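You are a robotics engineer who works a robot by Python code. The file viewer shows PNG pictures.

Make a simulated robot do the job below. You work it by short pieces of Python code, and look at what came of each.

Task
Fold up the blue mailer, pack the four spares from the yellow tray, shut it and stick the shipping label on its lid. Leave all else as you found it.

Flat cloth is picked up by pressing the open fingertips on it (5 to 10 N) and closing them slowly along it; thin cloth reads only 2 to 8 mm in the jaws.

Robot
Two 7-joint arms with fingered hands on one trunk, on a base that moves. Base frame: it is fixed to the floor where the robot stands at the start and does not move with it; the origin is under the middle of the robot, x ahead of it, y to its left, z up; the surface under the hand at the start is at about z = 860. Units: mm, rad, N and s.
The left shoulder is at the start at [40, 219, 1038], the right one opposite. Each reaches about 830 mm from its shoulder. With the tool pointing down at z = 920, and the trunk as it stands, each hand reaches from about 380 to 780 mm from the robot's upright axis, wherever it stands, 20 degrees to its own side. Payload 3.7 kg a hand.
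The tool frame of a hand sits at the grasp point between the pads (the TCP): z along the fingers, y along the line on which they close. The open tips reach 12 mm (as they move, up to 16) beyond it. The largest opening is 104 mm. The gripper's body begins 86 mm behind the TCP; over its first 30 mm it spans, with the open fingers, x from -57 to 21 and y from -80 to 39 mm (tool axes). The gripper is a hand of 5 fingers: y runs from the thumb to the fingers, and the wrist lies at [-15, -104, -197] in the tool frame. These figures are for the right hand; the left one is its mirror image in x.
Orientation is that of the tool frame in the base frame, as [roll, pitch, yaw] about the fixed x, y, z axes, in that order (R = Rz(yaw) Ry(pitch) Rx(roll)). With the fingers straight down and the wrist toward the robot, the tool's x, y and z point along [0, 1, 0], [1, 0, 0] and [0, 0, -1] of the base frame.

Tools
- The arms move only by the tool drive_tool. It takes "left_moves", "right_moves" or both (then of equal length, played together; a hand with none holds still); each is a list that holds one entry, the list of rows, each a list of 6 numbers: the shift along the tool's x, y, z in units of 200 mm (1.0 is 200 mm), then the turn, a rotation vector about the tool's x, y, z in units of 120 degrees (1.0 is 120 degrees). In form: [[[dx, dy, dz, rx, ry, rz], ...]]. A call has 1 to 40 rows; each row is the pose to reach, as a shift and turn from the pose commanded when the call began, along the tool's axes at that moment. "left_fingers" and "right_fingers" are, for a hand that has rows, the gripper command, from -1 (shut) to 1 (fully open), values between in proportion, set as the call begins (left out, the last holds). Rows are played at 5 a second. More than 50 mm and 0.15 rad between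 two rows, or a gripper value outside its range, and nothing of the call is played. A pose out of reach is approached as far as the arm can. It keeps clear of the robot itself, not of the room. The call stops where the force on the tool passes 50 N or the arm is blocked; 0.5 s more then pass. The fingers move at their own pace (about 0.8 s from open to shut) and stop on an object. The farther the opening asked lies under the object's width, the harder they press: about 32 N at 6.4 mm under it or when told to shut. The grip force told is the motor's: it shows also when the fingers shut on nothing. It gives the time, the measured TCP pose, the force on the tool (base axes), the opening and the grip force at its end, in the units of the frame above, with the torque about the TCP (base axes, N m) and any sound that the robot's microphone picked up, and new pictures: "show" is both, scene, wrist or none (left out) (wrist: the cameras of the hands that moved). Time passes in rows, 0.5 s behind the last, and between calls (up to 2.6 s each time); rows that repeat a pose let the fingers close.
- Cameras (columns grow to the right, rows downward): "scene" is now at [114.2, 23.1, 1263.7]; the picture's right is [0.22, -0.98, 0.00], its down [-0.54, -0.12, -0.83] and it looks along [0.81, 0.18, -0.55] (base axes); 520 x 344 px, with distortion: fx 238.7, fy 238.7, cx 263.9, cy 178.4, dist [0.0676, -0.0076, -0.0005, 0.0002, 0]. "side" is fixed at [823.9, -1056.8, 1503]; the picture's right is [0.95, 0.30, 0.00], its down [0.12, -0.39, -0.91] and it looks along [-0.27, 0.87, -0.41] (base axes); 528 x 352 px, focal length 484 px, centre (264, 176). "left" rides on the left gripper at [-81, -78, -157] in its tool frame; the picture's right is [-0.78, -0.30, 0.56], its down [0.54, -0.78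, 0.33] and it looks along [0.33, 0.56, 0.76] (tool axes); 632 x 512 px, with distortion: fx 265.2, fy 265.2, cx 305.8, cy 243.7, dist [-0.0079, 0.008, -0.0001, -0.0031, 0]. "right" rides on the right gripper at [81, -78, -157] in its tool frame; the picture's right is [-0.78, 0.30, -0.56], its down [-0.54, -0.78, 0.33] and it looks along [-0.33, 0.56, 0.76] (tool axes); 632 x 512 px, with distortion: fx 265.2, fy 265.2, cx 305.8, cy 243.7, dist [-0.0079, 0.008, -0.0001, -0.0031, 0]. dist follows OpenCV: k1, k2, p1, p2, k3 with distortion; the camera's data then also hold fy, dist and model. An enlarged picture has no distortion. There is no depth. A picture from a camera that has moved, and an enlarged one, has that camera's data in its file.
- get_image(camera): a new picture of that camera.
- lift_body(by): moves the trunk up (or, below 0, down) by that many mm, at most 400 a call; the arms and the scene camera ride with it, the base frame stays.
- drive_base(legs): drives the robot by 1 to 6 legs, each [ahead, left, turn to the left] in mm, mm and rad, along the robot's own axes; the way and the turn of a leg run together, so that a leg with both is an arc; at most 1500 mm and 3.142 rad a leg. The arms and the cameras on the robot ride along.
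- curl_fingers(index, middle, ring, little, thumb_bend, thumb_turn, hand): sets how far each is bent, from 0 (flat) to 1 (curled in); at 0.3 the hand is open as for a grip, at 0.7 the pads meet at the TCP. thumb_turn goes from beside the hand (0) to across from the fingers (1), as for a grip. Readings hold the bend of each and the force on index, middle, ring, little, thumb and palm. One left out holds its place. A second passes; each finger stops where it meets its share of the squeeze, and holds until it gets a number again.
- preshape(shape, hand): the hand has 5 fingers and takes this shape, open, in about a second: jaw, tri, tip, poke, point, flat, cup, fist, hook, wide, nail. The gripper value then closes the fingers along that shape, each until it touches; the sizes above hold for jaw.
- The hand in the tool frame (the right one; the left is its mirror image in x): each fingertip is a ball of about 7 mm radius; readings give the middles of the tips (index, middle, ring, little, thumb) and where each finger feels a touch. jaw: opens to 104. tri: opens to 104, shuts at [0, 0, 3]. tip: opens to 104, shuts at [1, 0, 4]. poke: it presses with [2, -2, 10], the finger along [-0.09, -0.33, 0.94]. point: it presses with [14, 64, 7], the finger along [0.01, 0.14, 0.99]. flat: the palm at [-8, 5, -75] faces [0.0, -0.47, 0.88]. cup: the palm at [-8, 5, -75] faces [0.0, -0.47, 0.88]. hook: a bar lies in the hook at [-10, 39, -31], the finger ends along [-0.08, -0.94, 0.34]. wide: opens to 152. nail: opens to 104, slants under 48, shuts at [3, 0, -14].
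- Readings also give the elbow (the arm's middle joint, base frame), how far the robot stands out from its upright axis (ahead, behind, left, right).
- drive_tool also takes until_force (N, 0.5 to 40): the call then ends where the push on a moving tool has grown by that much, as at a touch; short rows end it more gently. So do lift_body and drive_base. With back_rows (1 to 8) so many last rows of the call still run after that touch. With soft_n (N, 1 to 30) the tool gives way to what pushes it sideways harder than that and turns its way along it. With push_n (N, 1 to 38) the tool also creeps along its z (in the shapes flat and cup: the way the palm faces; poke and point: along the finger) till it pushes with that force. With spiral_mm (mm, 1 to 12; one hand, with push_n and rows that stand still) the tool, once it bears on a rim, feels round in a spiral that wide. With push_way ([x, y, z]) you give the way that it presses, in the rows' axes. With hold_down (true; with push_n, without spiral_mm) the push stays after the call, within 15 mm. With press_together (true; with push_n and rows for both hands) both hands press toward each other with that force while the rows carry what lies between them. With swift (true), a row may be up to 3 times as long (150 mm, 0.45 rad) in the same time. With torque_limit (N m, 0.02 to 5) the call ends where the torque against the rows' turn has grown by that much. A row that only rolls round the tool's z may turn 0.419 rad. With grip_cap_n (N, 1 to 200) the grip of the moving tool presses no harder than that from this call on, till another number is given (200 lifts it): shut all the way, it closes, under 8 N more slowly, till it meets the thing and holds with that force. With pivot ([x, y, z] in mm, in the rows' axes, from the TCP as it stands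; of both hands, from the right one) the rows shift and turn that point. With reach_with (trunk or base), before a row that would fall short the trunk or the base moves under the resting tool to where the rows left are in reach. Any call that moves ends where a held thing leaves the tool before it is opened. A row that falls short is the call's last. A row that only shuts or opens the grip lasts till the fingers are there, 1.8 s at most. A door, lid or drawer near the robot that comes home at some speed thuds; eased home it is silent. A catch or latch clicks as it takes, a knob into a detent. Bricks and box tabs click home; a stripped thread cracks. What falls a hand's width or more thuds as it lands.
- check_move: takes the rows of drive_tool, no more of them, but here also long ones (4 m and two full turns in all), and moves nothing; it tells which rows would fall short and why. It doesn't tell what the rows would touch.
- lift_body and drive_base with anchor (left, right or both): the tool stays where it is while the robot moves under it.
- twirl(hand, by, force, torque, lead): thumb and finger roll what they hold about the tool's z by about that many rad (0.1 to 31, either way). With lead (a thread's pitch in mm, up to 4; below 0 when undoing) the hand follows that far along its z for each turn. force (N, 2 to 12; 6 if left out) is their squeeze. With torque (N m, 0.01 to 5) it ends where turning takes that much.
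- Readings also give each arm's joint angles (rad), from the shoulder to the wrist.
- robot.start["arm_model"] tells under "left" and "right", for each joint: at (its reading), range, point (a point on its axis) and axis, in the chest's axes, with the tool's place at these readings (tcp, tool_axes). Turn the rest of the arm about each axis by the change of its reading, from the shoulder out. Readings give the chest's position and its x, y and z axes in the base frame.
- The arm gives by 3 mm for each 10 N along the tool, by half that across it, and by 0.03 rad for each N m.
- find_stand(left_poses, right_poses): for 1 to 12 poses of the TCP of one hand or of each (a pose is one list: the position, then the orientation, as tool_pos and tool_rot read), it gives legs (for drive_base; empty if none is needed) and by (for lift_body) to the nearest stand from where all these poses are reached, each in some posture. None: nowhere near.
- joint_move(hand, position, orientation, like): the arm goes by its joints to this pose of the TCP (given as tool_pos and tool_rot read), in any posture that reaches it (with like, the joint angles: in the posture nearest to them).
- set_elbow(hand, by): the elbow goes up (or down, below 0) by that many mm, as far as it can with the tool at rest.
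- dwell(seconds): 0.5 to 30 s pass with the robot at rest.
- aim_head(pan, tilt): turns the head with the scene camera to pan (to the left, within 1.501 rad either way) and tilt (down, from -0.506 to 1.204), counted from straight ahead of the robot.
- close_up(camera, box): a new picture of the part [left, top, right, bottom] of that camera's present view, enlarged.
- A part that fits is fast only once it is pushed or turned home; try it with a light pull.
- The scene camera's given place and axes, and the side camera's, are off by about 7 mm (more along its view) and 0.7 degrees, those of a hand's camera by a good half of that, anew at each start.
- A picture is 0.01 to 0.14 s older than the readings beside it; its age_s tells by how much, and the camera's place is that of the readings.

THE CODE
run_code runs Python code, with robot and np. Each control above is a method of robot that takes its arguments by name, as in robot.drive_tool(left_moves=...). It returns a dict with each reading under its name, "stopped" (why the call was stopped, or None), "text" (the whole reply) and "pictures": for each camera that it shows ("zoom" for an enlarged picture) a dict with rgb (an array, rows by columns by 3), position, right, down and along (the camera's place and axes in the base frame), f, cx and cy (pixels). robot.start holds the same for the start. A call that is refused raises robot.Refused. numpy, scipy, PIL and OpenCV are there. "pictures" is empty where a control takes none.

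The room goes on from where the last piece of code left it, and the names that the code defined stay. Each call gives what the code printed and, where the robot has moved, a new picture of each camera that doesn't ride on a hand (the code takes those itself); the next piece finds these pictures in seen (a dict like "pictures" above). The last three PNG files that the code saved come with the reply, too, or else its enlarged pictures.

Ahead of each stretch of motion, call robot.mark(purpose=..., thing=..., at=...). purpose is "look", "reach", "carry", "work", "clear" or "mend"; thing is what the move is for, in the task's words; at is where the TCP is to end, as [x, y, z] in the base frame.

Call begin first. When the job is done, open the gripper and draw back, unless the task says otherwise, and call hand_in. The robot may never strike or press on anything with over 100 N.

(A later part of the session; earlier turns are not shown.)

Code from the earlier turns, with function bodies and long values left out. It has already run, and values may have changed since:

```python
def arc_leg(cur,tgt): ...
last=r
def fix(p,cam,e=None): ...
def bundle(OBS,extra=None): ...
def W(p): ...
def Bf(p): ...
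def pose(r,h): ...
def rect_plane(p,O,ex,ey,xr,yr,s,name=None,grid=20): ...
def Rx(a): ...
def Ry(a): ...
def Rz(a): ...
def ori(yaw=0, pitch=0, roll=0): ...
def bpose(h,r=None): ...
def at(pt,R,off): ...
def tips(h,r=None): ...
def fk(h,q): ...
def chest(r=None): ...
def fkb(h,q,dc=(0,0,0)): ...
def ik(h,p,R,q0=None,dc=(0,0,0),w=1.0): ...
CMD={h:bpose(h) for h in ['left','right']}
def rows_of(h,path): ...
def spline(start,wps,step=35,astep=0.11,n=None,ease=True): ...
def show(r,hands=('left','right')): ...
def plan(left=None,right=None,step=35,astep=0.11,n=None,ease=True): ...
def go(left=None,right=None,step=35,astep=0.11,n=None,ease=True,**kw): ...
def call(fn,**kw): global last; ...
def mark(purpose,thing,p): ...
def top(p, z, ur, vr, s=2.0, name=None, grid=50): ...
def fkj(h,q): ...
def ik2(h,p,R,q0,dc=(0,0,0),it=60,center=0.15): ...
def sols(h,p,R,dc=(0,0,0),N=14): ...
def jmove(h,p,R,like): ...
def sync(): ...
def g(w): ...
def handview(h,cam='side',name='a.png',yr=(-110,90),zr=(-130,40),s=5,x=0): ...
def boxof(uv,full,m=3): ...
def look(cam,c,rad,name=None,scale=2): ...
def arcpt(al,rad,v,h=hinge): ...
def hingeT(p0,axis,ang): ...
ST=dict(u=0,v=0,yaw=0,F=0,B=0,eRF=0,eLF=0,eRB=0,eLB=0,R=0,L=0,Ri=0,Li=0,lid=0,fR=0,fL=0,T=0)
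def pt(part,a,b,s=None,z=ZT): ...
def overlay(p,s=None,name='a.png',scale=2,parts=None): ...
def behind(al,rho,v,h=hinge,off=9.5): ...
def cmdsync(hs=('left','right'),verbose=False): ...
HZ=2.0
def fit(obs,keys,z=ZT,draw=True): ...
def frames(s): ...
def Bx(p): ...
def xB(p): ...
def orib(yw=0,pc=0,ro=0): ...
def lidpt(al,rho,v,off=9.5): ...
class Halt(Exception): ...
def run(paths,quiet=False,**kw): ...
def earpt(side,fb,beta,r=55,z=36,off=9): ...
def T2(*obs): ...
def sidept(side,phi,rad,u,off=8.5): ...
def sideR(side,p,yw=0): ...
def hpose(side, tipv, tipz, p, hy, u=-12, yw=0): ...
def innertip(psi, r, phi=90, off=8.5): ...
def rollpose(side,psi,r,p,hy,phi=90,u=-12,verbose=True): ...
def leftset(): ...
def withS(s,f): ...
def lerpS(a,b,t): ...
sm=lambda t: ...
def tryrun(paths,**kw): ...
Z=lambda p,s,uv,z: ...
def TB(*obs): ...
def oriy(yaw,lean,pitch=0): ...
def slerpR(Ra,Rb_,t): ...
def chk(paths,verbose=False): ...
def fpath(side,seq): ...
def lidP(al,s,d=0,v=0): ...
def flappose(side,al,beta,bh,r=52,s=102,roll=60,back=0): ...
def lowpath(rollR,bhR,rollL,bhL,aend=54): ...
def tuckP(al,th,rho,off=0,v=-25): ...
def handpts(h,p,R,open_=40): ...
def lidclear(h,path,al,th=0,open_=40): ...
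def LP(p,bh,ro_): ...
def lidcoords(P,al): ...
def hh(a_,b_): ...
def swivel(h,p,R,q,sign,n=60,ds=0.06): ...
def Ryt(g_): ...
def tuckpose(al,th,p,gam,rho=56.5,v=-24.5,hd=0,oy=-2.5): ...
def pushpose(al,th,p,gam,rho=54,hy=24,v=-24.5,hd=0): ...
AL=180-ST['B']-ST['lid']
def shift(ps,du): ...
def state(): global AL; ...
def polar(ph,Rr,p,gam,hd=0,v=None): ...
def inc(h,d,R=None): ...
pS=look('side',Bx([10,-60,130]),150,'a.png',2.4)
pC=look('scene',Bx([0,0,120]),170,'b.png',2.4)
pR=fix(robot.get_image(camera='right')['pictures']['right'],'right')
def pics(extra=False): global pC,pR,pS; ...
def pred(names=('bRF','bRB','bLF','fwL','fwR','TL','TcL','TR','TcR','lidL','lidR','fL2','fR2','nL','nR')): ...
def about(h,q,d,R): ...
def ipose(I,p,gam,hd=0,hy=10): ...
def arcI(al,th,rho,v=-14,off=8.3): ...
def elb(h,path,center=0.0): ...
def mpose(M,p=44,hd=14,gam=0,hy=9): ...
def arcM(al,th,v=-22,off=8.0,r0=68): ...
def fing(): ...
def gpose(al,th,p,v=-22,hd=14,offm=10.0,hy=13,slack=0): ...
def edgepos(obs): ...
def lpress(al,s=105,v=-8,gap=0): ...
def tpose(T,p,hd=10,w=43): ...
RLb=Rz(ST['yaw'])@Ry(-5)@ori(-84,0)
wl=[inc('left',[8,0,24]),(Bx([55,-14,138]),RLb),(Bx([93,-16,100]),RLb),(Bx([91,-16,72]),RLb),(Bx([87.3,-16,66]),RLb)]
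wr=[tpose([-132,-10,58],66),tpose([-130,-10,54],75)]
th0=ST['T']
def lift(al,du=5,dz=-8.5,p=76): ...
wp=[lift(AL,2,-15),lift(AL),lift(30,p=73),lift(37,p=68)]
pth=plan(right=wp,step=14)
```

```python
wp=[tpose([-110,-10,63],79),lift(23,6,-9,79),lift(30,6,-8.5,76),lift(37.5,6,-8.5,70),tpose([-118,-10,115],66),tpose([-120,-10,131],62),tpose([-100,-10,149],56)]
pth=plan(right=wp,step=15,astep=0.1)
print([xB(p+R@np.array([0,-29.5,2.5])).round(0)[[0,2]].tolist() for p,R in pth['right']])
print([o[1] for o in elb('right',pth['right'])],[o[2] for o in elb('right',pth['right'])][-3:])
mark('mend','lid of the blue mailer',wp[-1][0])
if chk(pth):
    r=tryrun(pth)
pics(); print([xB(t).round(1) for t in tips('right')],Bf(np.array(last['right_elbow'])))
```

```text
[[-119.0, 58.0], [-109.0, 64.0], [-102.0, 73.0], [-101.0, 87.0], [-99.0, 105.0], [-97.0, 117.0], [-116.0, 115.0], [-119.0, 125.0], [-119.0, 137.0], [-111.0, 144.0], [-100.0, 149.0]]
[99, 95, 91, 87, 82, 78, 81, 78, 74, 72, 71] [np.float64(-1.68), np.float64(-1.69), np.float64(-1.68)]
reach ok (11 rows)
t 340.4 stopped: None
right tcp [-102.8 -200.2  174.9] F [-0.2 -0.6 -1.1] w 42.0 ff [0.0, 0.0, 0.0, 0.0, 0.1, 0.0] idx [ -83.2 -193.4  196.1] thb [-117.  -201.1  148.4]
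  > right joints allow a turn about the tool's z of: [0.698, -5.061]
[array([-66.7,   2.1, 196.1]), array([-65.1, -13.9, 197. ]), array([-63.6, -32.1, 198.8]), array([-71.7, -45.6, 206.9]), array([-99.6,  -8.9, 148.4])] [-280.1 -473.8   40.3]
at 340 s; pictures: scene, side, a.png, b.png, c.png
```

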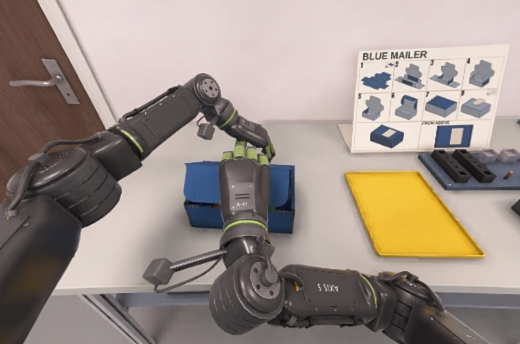

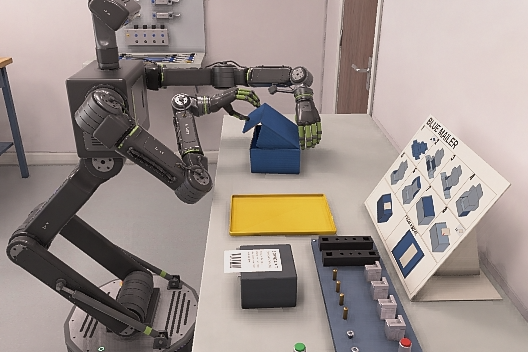

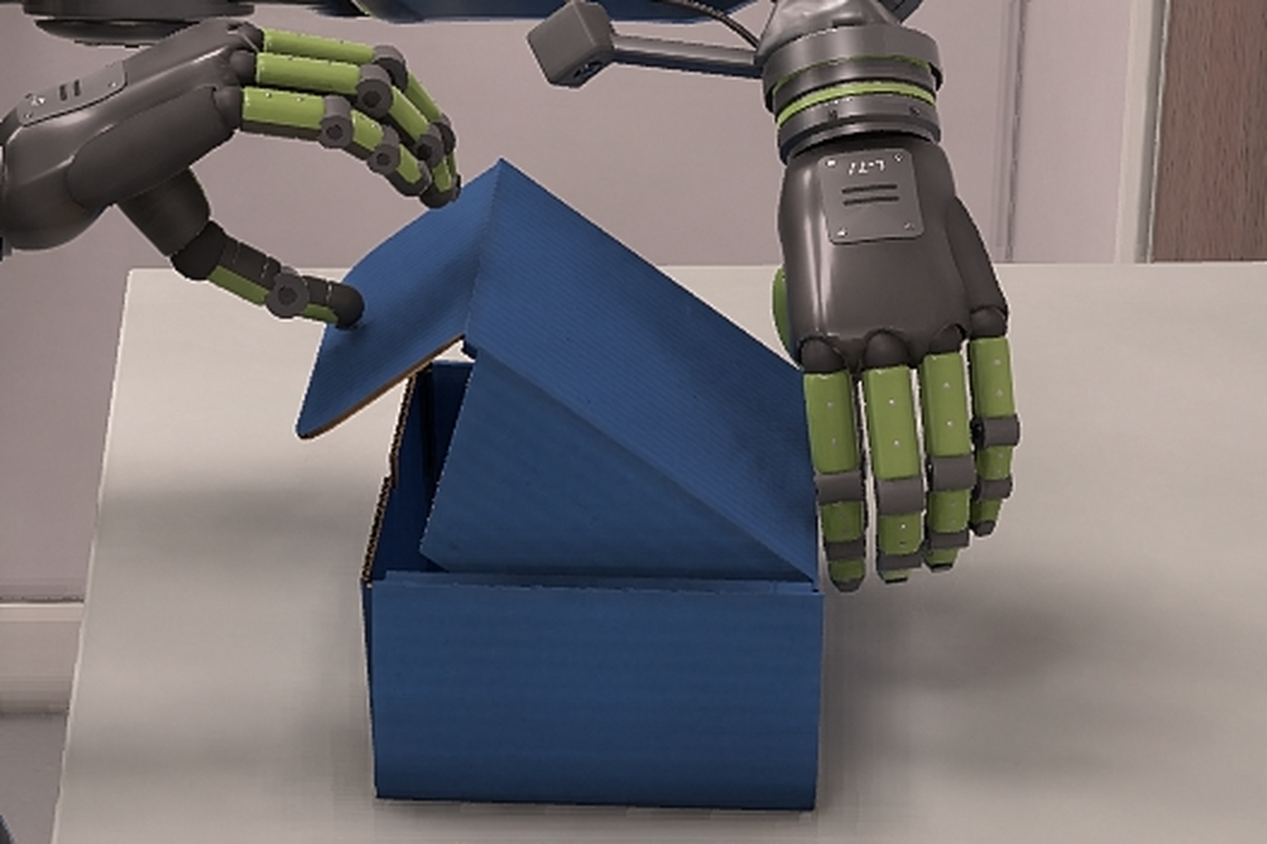

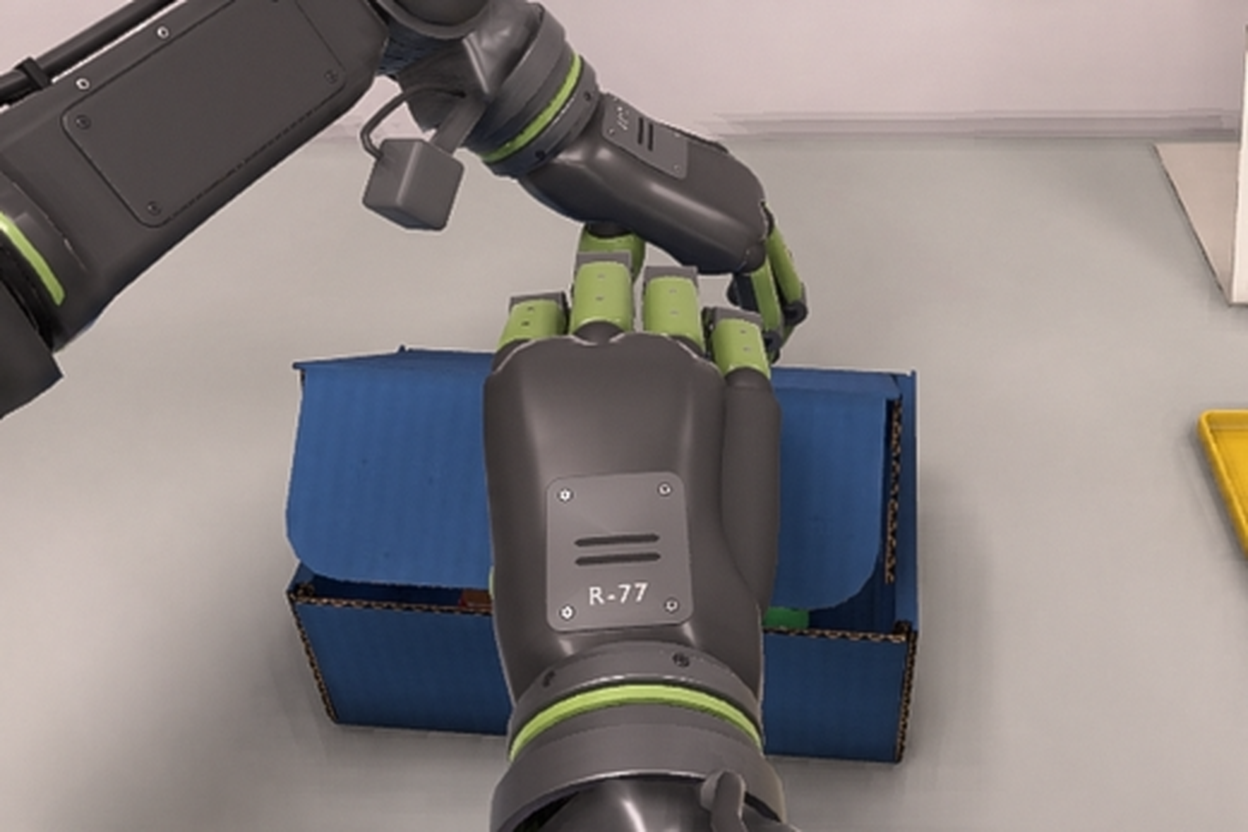

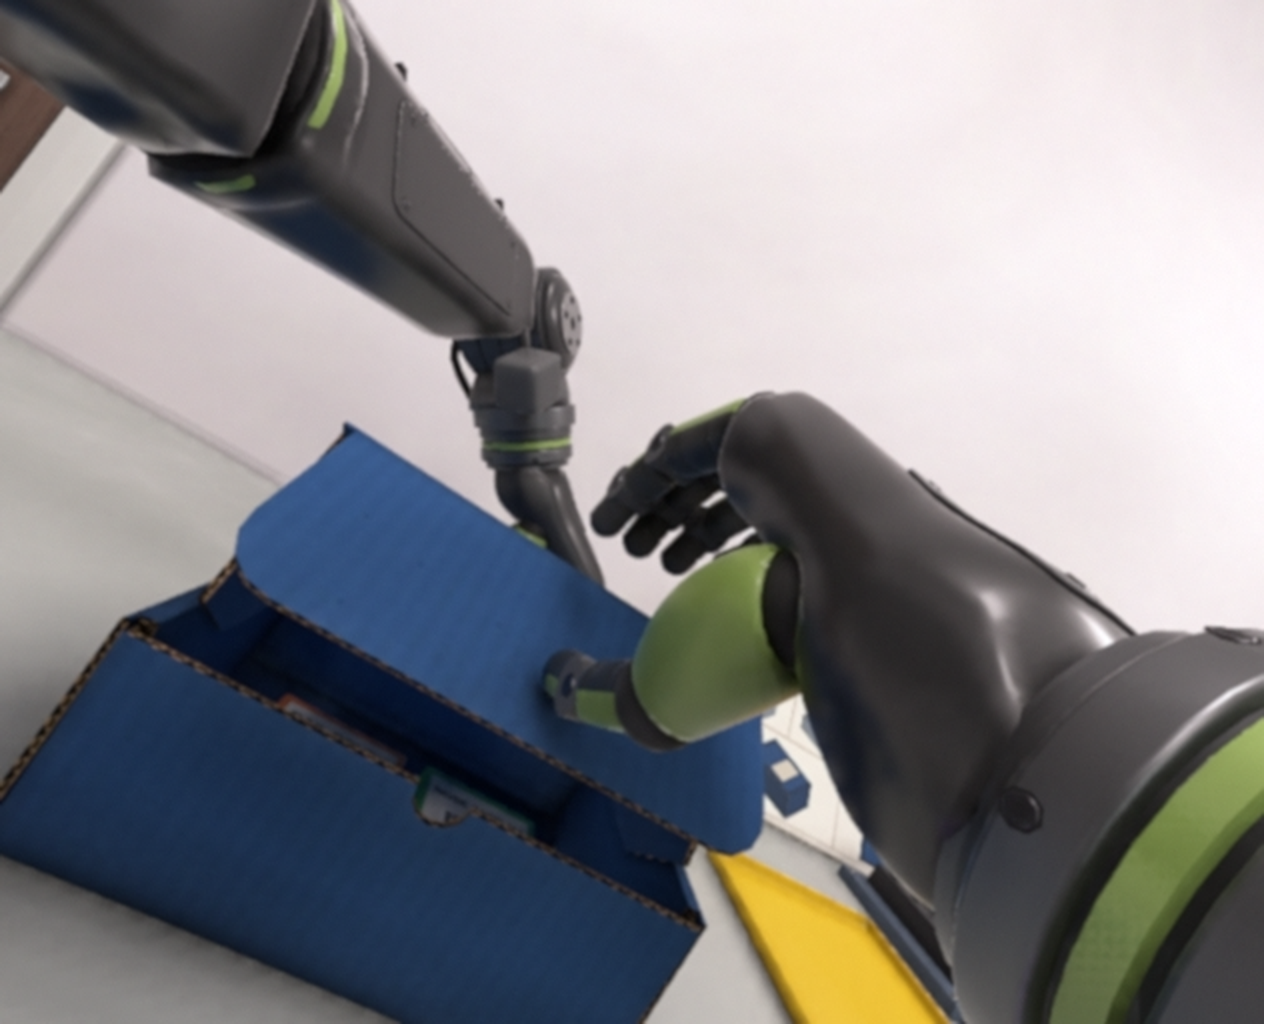

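```python
fit([(pS,2.4,{'bRF':(377,796),'bRB':(813,808),'lidL':(501,159),'fwR':(363,579),'lidR':(463,338),'TR':(298,432),'bwR':(818,588),'fR2':(421,552)}),
     (pC,2.4,{'bLF':(334,721),'lidL':(295,366),'bRF':(901,761),'fwR':(916,635),'lidR':(900,400),'bwL':(401,348),'TL':(330,579),'TR':(812,609),'fwL':(289,595),'bwR':(914,373)}),
     (pR,2,{'lidL':(346,424),'fwL':(120,622),'fwR':(703,928),'TL':(250,583),'TR':(728,852)})],['u','v','yaw','lid','T'],z=HZ)
state(); fing()
print('tip',edgepos([(pC,2.4,[(400,584),(480,588)]),(pR,2,[(400,672),(560,764)])]))
def thp(al,th,p,rho=53,off=9.5): return tpose(tuckP(al,th,rho-0.122*(th-al-40),off,-10),p)
A=AL
wp=[thp(A,ST['T']+1,56),thp(A,90,55),thp(A-0.5,104.5,54)]
pth=plan(right=wp,n=6)
for w,al,th in zip(wp,(A,A,A-.5),(77,90,104.5)):
    P,rad=handpts('right',*w,43); print([xB(x).round(0)[[0,2]].tolist() for x in P[[0,1,2,4]]], 'idx above lid',round(float((xB(P[0])-lidP(al,150))@np.array([np.sin(np.radians(al)),0,np.cos(np.radians(al))])),1))
print([o[1] for o in elb('right',pth['right'])]); chk(pth)
```

```text
{'u': -17.9, 'v': -202.0, 'yaw': -5.5, 'lid': 51.5, 'T': 69.1} rms mm 1.81 max 4.4
al 35.4 th 69.1 hinge [74.2 -0.  81.4] pinch [-82.2  -3.1 172.2] crease [-48.1  -0.  168.3] rho 34.4 F [-0.1 -0.6 -1.1] M tcp [-0.03, -0.02, -0.02] M crease -0.065 M hinge -0.213 cmd [-84.9  -7.3 174.9] meas [-84.7  -6.3 174.9]
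tip [-111.3   -0.   126.1]
i [-65.8   2.3 196.1] rho -0.7 off 33.0
m [-64.2 -13.7 197. ] rho -2.5 off 32.9
r [-62.8 -31.9 198.8] rho -4.7 off 33.6
l [-70.9 -45.4 206.9] rho -2.5 off 44.8
t [-98.7  -8.6 148.4] rho 53.1 off 11.6
tip [-108.2  123.4]
[[-64.0, 193.0], [-61.0, 193.0], [-61.0, 195.0], [-96.0, 147.0]] idx above lid 9.9
[[-51.0, 179.0], [-48.0, 179.0], [-48.0, 181.0], [-84.0, 133.0]] idx above lid 5.9
[[-39.0, 170.0], [-36.0, 170.0], [-37.0, 173.0], [-73.0, 125.0]] idx above lid 6.9
[71, 71, 71, 72, 72, 72]
reach ok (6 rows)
at 340 s; pictures: scene, side
```

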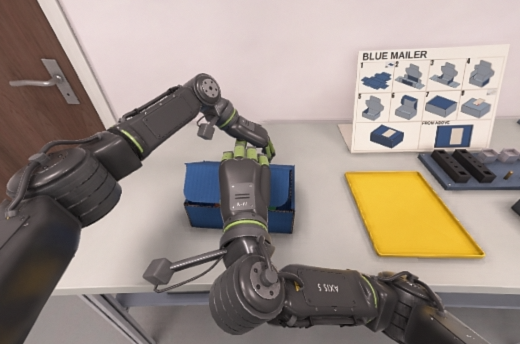

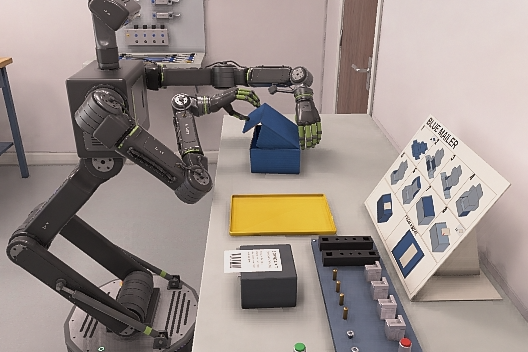

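```python
wp=[thp(A,71,56,45),thp(A,88,55,45),thp(A-0.5,105,54,45)]
pth=plan(right=wp,n=7)
for w,al,th in zip(wp,(A,A,A-.5),(71,88,105)):
    P,rad=handpts('right',*w,43); print([xB(x).round(0)[[0,2]].tolist() for x in P[[0,1,2,4]]], lidclear('right',[w],al,th,43),'idx above lid',round(float((xB(P[0])-lidP(al,150))@np.array([np.sin(np.radians(al)),0,np.cos(np.radians(al))])),1))
print([o[1] for o in elb('right',pth['right'])])
mark('work','tuck of the blue mailer',wp[-1][0])
if chk(pth):
    r=tryrun(pth)
pics(); print([xB(t).round(1) for t in tips('right')],Bf(np.array(last['right_elbow'])))
```

```text
[[-57.0, 197.0], [-54.0, 197.0], [-54.0, 199.0], [-89.0, 151.0]] [(3, 4)] idx above lid 17.2
[[-47.0, 186.0], [-44.0, 186.0], [-45.0, 189.0], [-80.0, 141.0]] [(3, 4)] idx above lid 14.0
[[-36.0, 178.0], [-33.0, 178.0], [-34.0, 180.0], [-70.0, 133.0]] [(2, 4)] idx above lid 14.7
[70, 70, 70, 71, 71, 71, 71]
reach ok (7 rows)
t 342.2 stopped: None
right tcp [ -74.4 -202.4  156.6] F [-2.1  0.2  0.8] w 42.5 ff [0.1, 0.0, 0.0, 0.0, 2.7, 0.0] idx [ -54.  -195.6  177.1] thb [ -89.4 -203.3  130.6]
  > left_touch: [[-14.8, 32.3, -17.3], -, -, -, [-7.6, -32.1, -17.9]]
  > right_touch: [-, -, -, -, [-6.1, -31.7, 10.9]]
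  > right joints allow a turn about the tool's z of: [0.873, -5.061]
[array([-36.6,   3. , 177.1]), array([-35. , -13.1, 178. ]), array([-33.5, -31.2, 179.9]), array([-41.4, -44.7, 188.3]), array([-71.1,  -8.2, 130.6])] [-278.  -487.6   41.8]
at 342 s; pictures: scene, side, a.png, b.png, c.png
```

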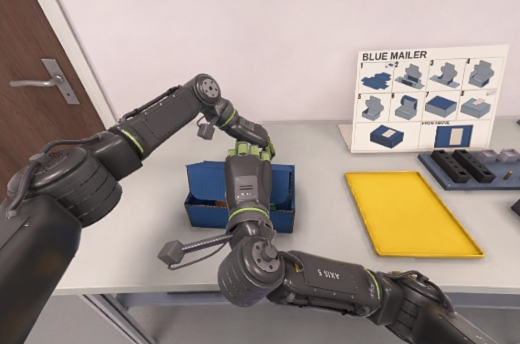

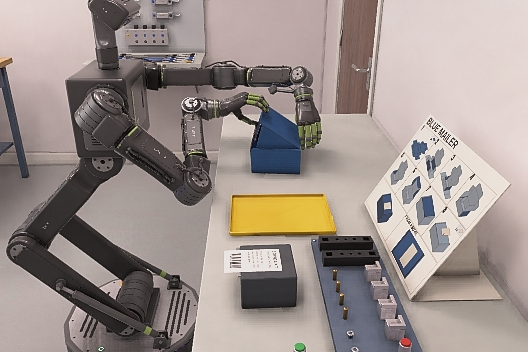

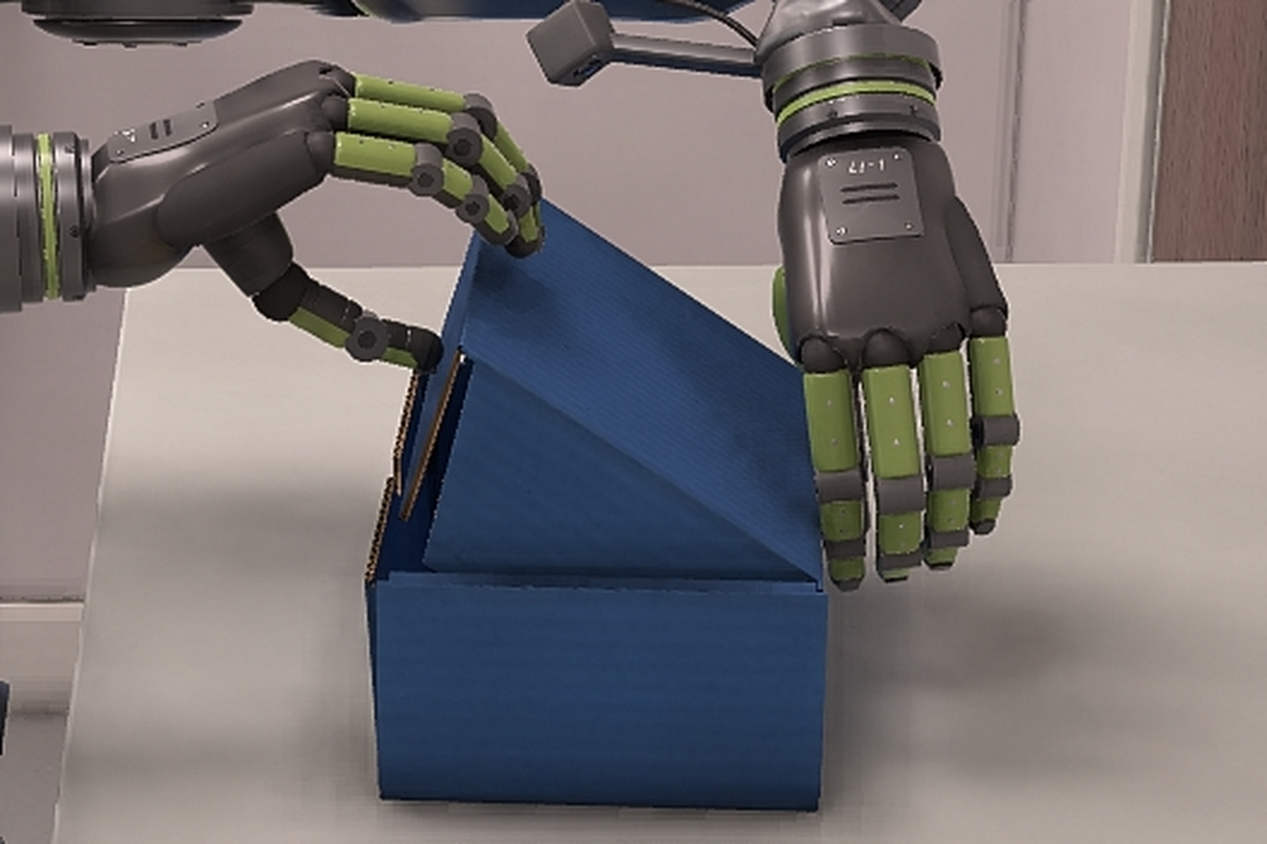

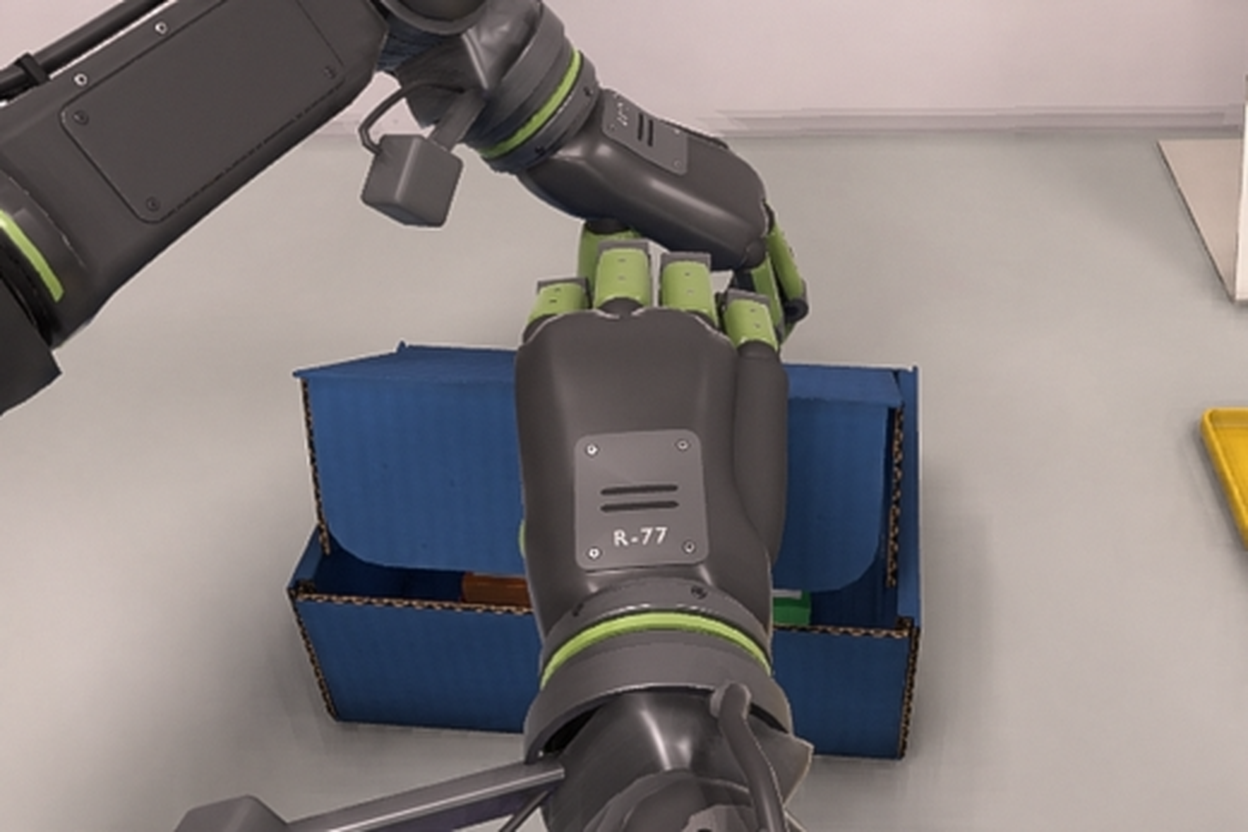

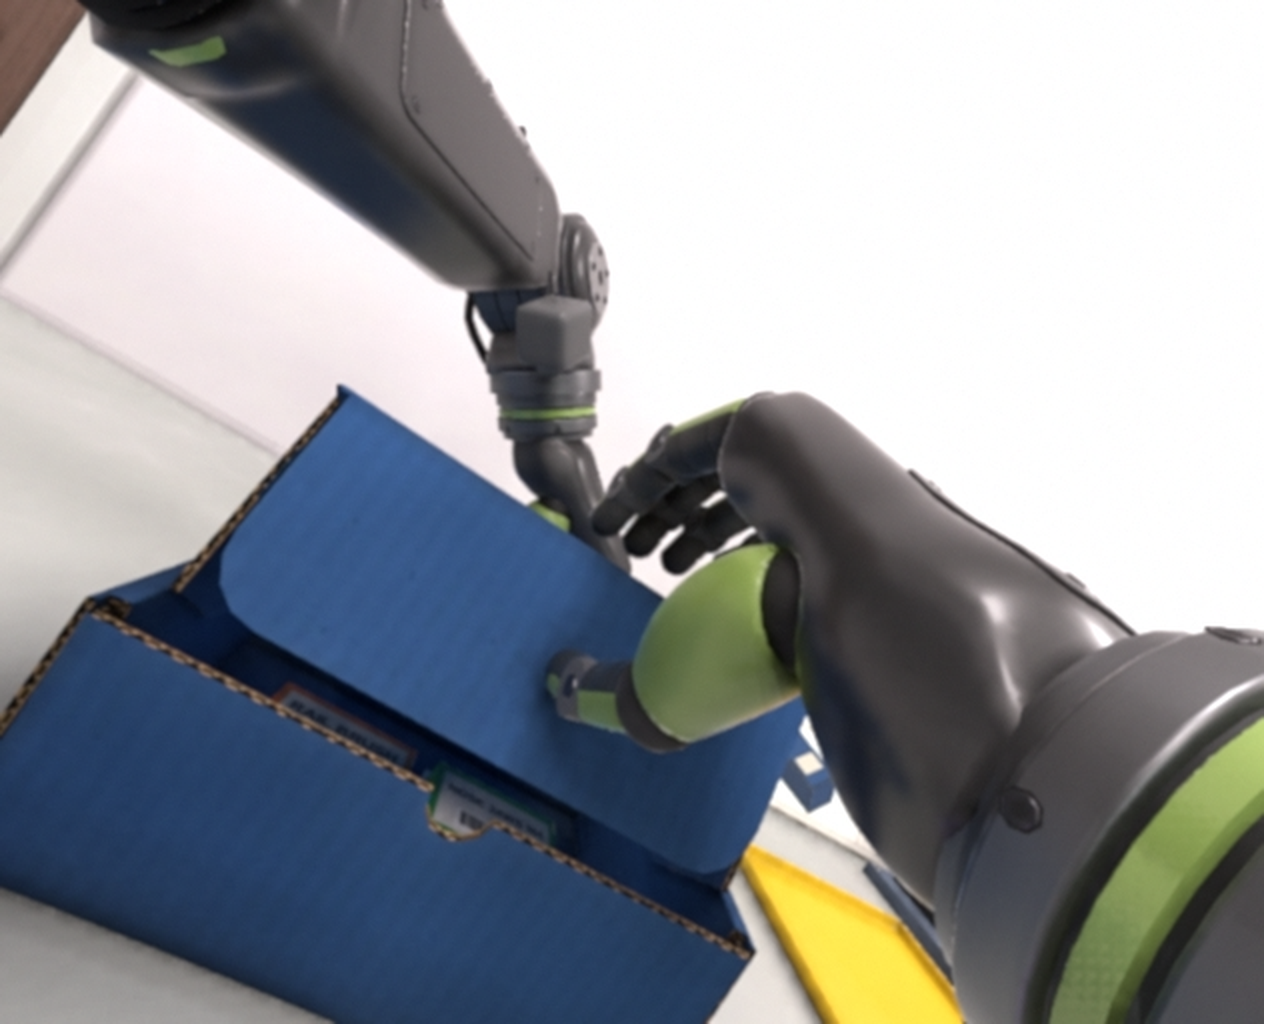

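```python
fit([(pS,2.4,{'bRF':(381,797),'bRB':(818,809),'fwR':(367,580),'lidR':(460,348),'TR':(402,518),'bwR':(823,589),'fR2':(425,562)}),
     (pC,2.4,{'bLF':(335,717),'lidL':(296,374),'bRF':(903,756),'fwR':(918,630),'lidR':(901,407),'bwL':(401,345),'TL':(365,566),'TR':(826,589),'fwL':(290,592),'bwR':(916,369)}),
     (pR,2,{'lidL':(339,386),'fwL':(85,603),'fwR':(752,958),'TL':(243,626),'TR':(700,873)})],['u','v','yaw','lid','T'],z=HZ)
state(); fing()
print('tip',edgepos([(pC,2.4,[(400,567),(500,572)]),(pR,2,[(400,713),(560,799)])]),'wall',edgepos([(pC,2.4,[(400,603),(500,608)]),(pR,2,[(250,692),(600,876)])]))
```

```text
{'u': -16.7, 'v': -202.4, 'yaw': -5.4, 'lid': 53.1, 'T': 105.5} rms mm 2.06 max 6.5
al 33.8 th 105.5 hinge [74.2  0.  81.4] pinch [-55.1  -2.2 153.8] crease [-50.4   0.  164.8] rho 11.9 F [-2.2  0.   0.8] M tcp [-0.0, 0.06, -0.02] M crease 0.086 M hinge 0.006 cmd [-56.2  -7.  157. ] meas [-57.4  -5.4 156.6]
tip [-74.3   0.   92.7]
i [-37.8   3.3 177.1] rho -15.6 off -8.2
m [-36.3 -12.8 178. ] rho -17.0 off -9.3
r [-34.8 -30.9 179.9] rho -19.2 off -10.1
l [-42.7 -44.4 188.3] rho -24.7 off 0.0
t [-72.3  -7.7 130.6] rho 39.4 off 10.0
tip [-73.4  92.5] wall [-82.4  82.4]
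at 342 s; pictures: none, as the robot has not moved
```

```python
def ip(al,p,s=134.5,gap=0,hd=10,v=3): return ipose(lidP(al,s,-(9+gap),v),p,0,hd,28.3)
T0=xB(tips('right')[4]); Tc=xB(CMD['right'][0]+CMD['right'][1]@np.array([0,-29.5,2.5])); print(T0,Tc)
d0=np.array([Tc[0]-T0[0],0,0])
wp=[tpose(np.array([-74.3,-9,119.5])+d0,54),tpose(np.array([-76.6,-9,110])+d0,54),tpose(np.array([-79.5,-9,99])+d0,53),ip(19.5,47),ip(15,42)]
pth=plan(right=wp,n=8)
for p,R in pth['right']: print(xB(p+R@np.array([0,-29.5,2.5])).round(0),xB(p+R@np.array([6,28.3,4])).round(0))
print([o[1] for o in elb('right',pth['right'])])
mark('work','lid of the blue mailer',wp[-1][0])
if chk(pth):
    r=tryrun(pth,until_force=7)
pics(); print([xB(t).round(1) for t in tips('right')],Bf(np.array(last['right_elbow'])))
```

```text
[-72.3  -7.7 130.6] [-71.3  -9.6 131.7]
[-73.  -9. 122.] [-39.   3. 168.]
[-75.  -9. 112.] [-42.   3. 158.]
[-78.  -9.  99.] [-44.   3. 144.]
[-82.  -9.  96.] [-46.   3. 140.]
[-85. -10.  94.] [-47.   3. 136.]
[-89. -10.  92.] [-49.   3. 132.]
[-91. -10.  90.] [-50.   3. 129.]
[-94. -11.  87.] [-52.   3. 125.]
[70, 72, 75, 74, 74, 74, 74, 74]
reach ok (8 rows)
t 345.0 stopped: None
right tcp [ -90.  -203.   109.6] F [1.3 1.  1.5] w 43.7 ff [1.8, 0.8, 0.0, 0.1, 0.0, 0.1] idx [ -66.  -195.8  125.4] thb [-110.4 -204.3   88.2]
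  > right_touch: [[6.0, 24.5, 7.3], [-10.8, 24.0, 6.8], -, -, -]
  > right joints allow a turn about the tool's z of: [0.698, -5.061]
[array([-49.7,   1.9, 125.4]), array([-47.9, -14.1, 126.7]), array([-46.1, -32.1, 129.1]), array([-52.1, -45.2, 139.4]), array([-93.1, -10.7,  88.2])] [-291.2 -480.6   29.8]
at 345 s; pictures: scene, side, a.png, b.png, c.png
```

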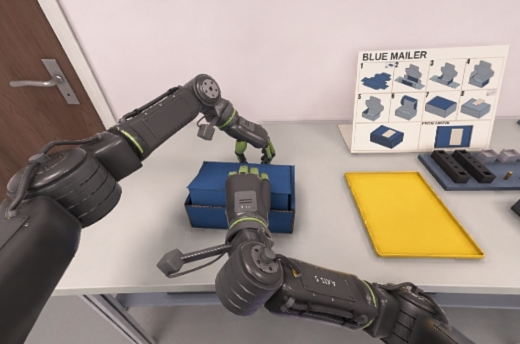

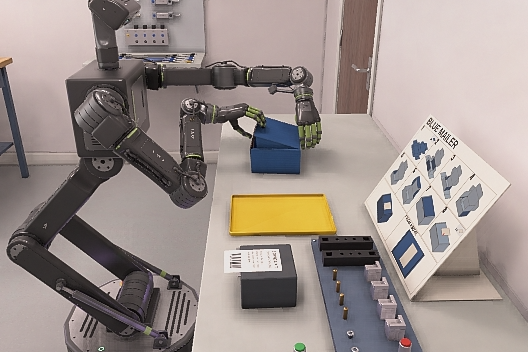

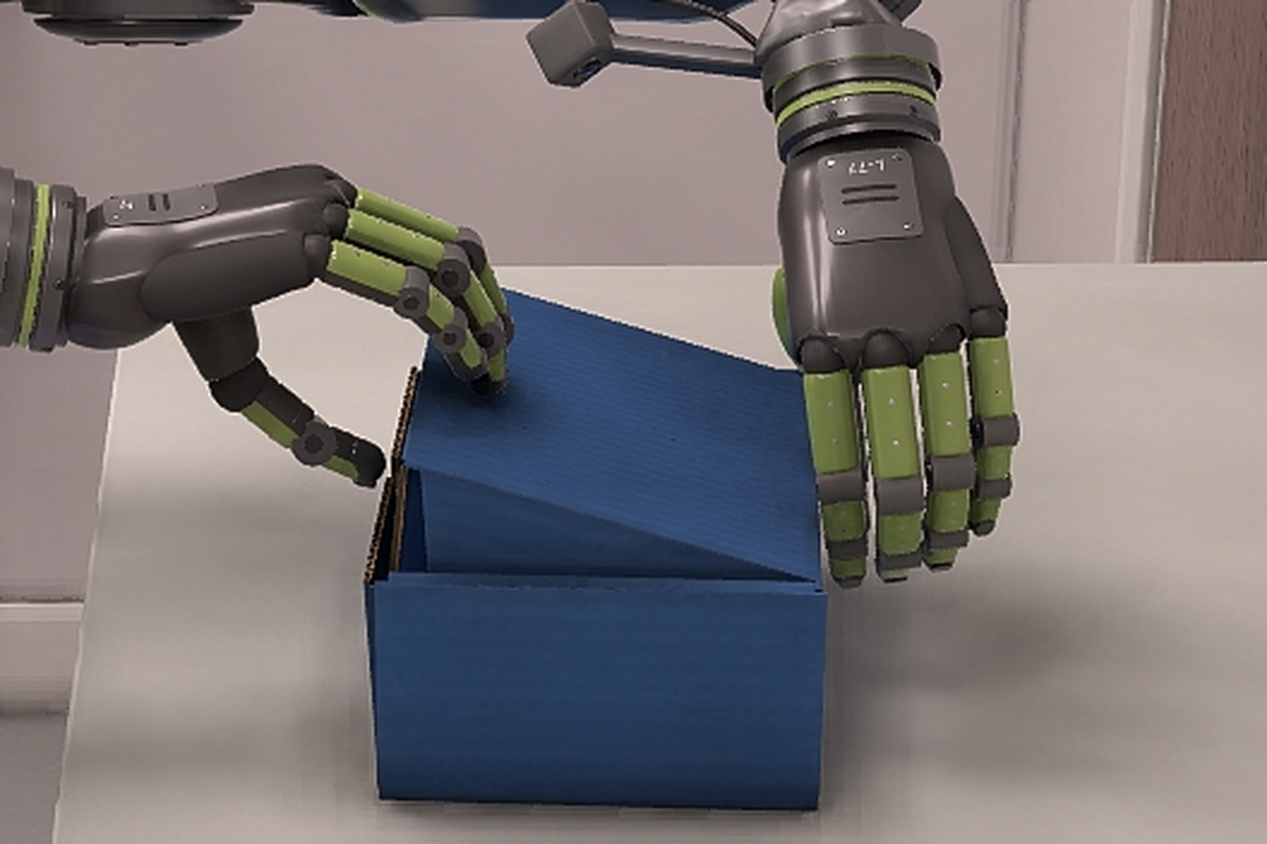

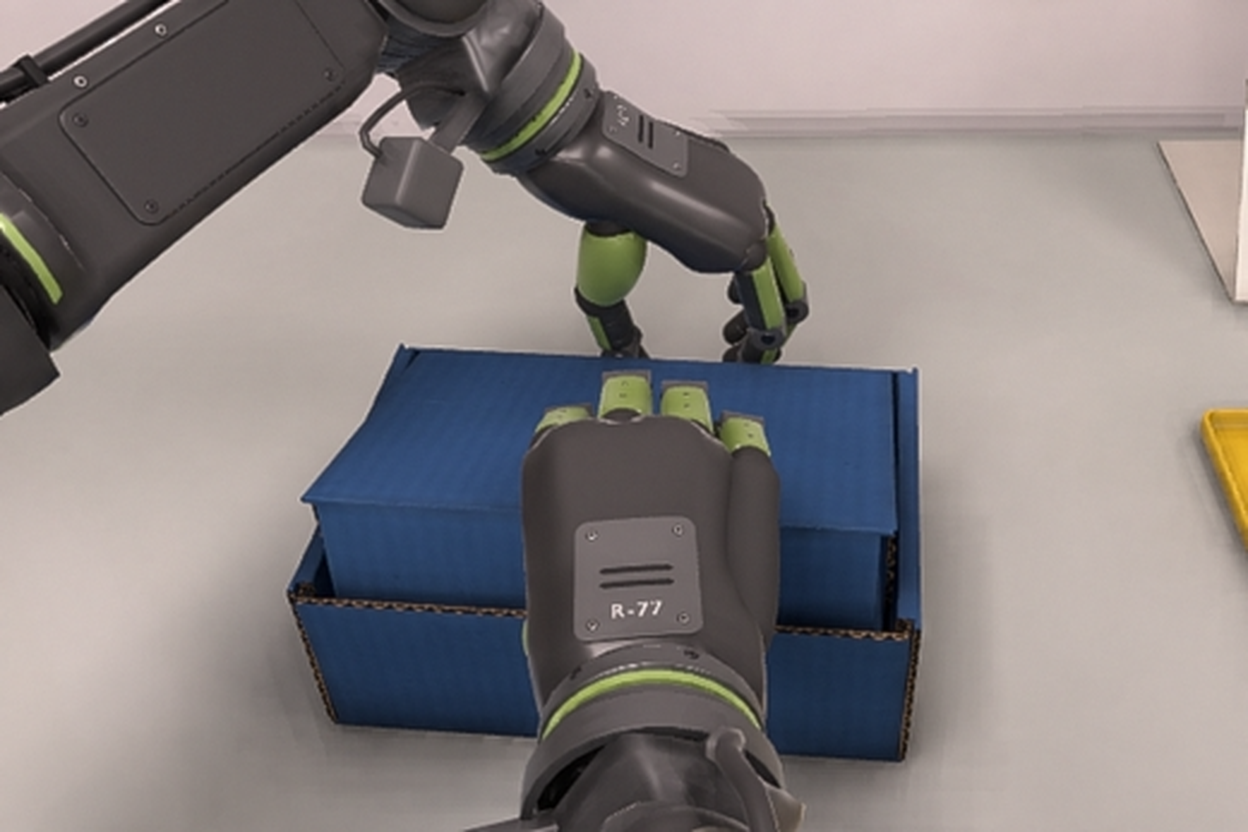

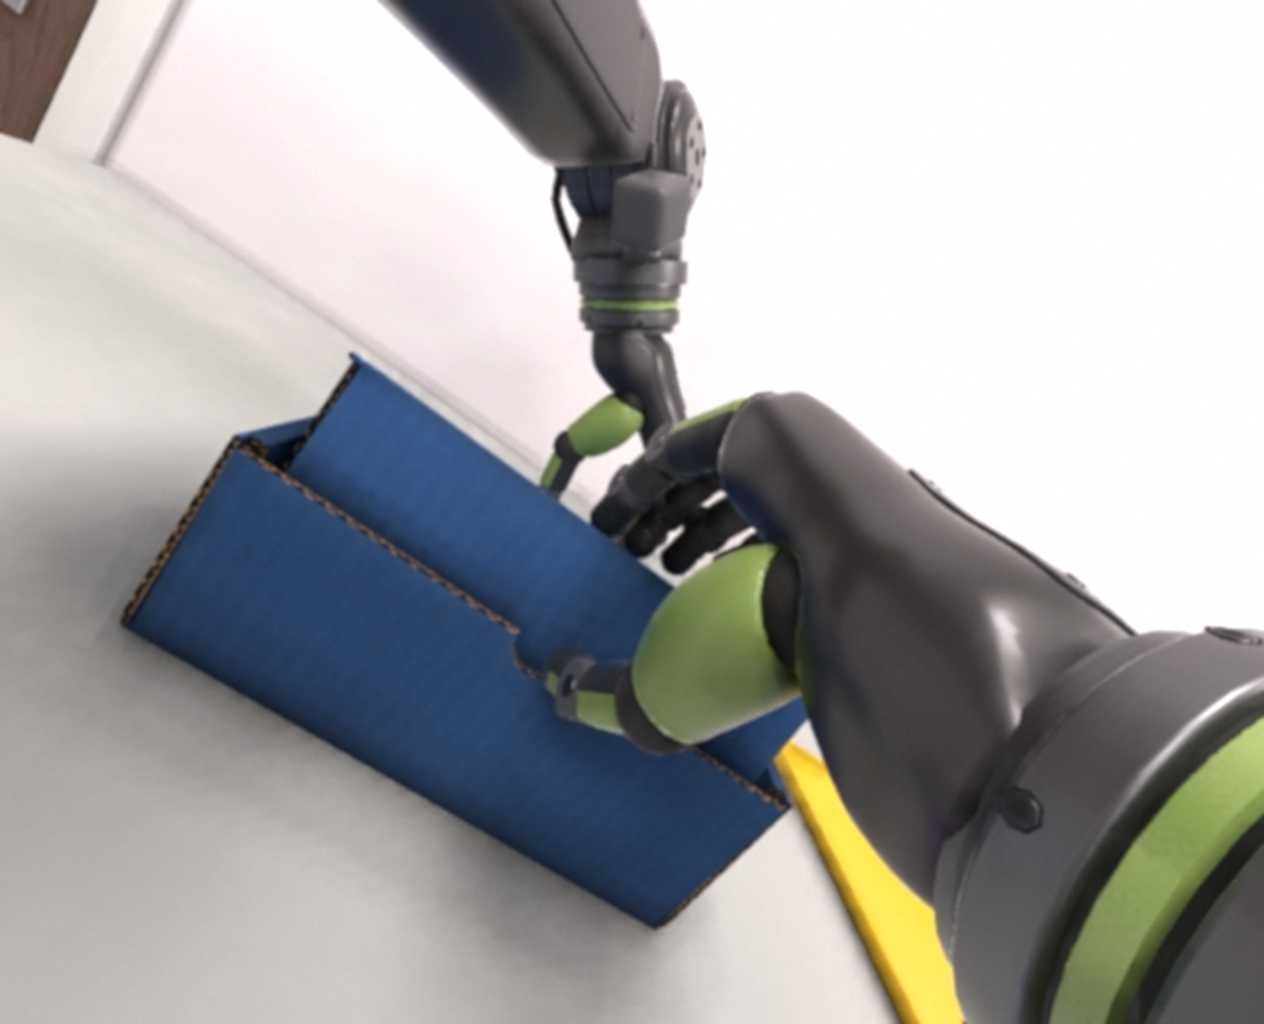

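```python
wp=[ip(8,42),ip(2,42),ip(-4,42)]
pth=plan(right=wp,n=8,ease=False)
print([o[1] for o in elb('right',pth['right'])])
mark('work','lid of the blue mailer',ip(0,42)[0])
if chk(pth):
    r=tryrun(pth,until_force=8)
pics(); print([xB(t).round(1) for t in tips('right')],Bf(np.array(last['right_elbow'])))
```

```text
[77, 78, 80, 82, 84, 86, 88, 90]
reach ok (8 rows)
t 347.7 stopped: stopped in row 8 (right hand): the force on the tool changed by as much as was asked; the commanded pose now lies on the row's line, as far along as the tool got
right tcp [-100.8 -201.4   70.5] F [-0.2  0.1  4.9] w 42.9 ff [1.7, 3.0, 0.0, 0.0, 0.0, 0.0] idx [ -77.6 -193.4   86.2] thb [-121.5 -202.9   48.1]
  > left_touch: [-, -, -, -, [-9.8, -33.4, -18.5]]
  > right_touch: [[6.6, 24.2, 9.0], [-13.6, 27.6, 11.4], -, -, -]
  > right joints allow a turn about the tool's z of: [0.698, -5.236]
  > stopped in row 8 (right hand): the force on the tool changed by as much as was asked; the commanded pose now lies on the row's line, as far along as the tool got
[array([-61.4,   3.2,  86.2]), array([-59. , -13.6,  87.8]), array([-57.1, -31.6,  90.1]), array([-63.3, -44.8, 100.3]), array([-104.3,  -10.4,   48.1])] [-312.5 -494.9    8.9]
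at 348 s; pictures: scene, side, a.png, b.png, c.png
```

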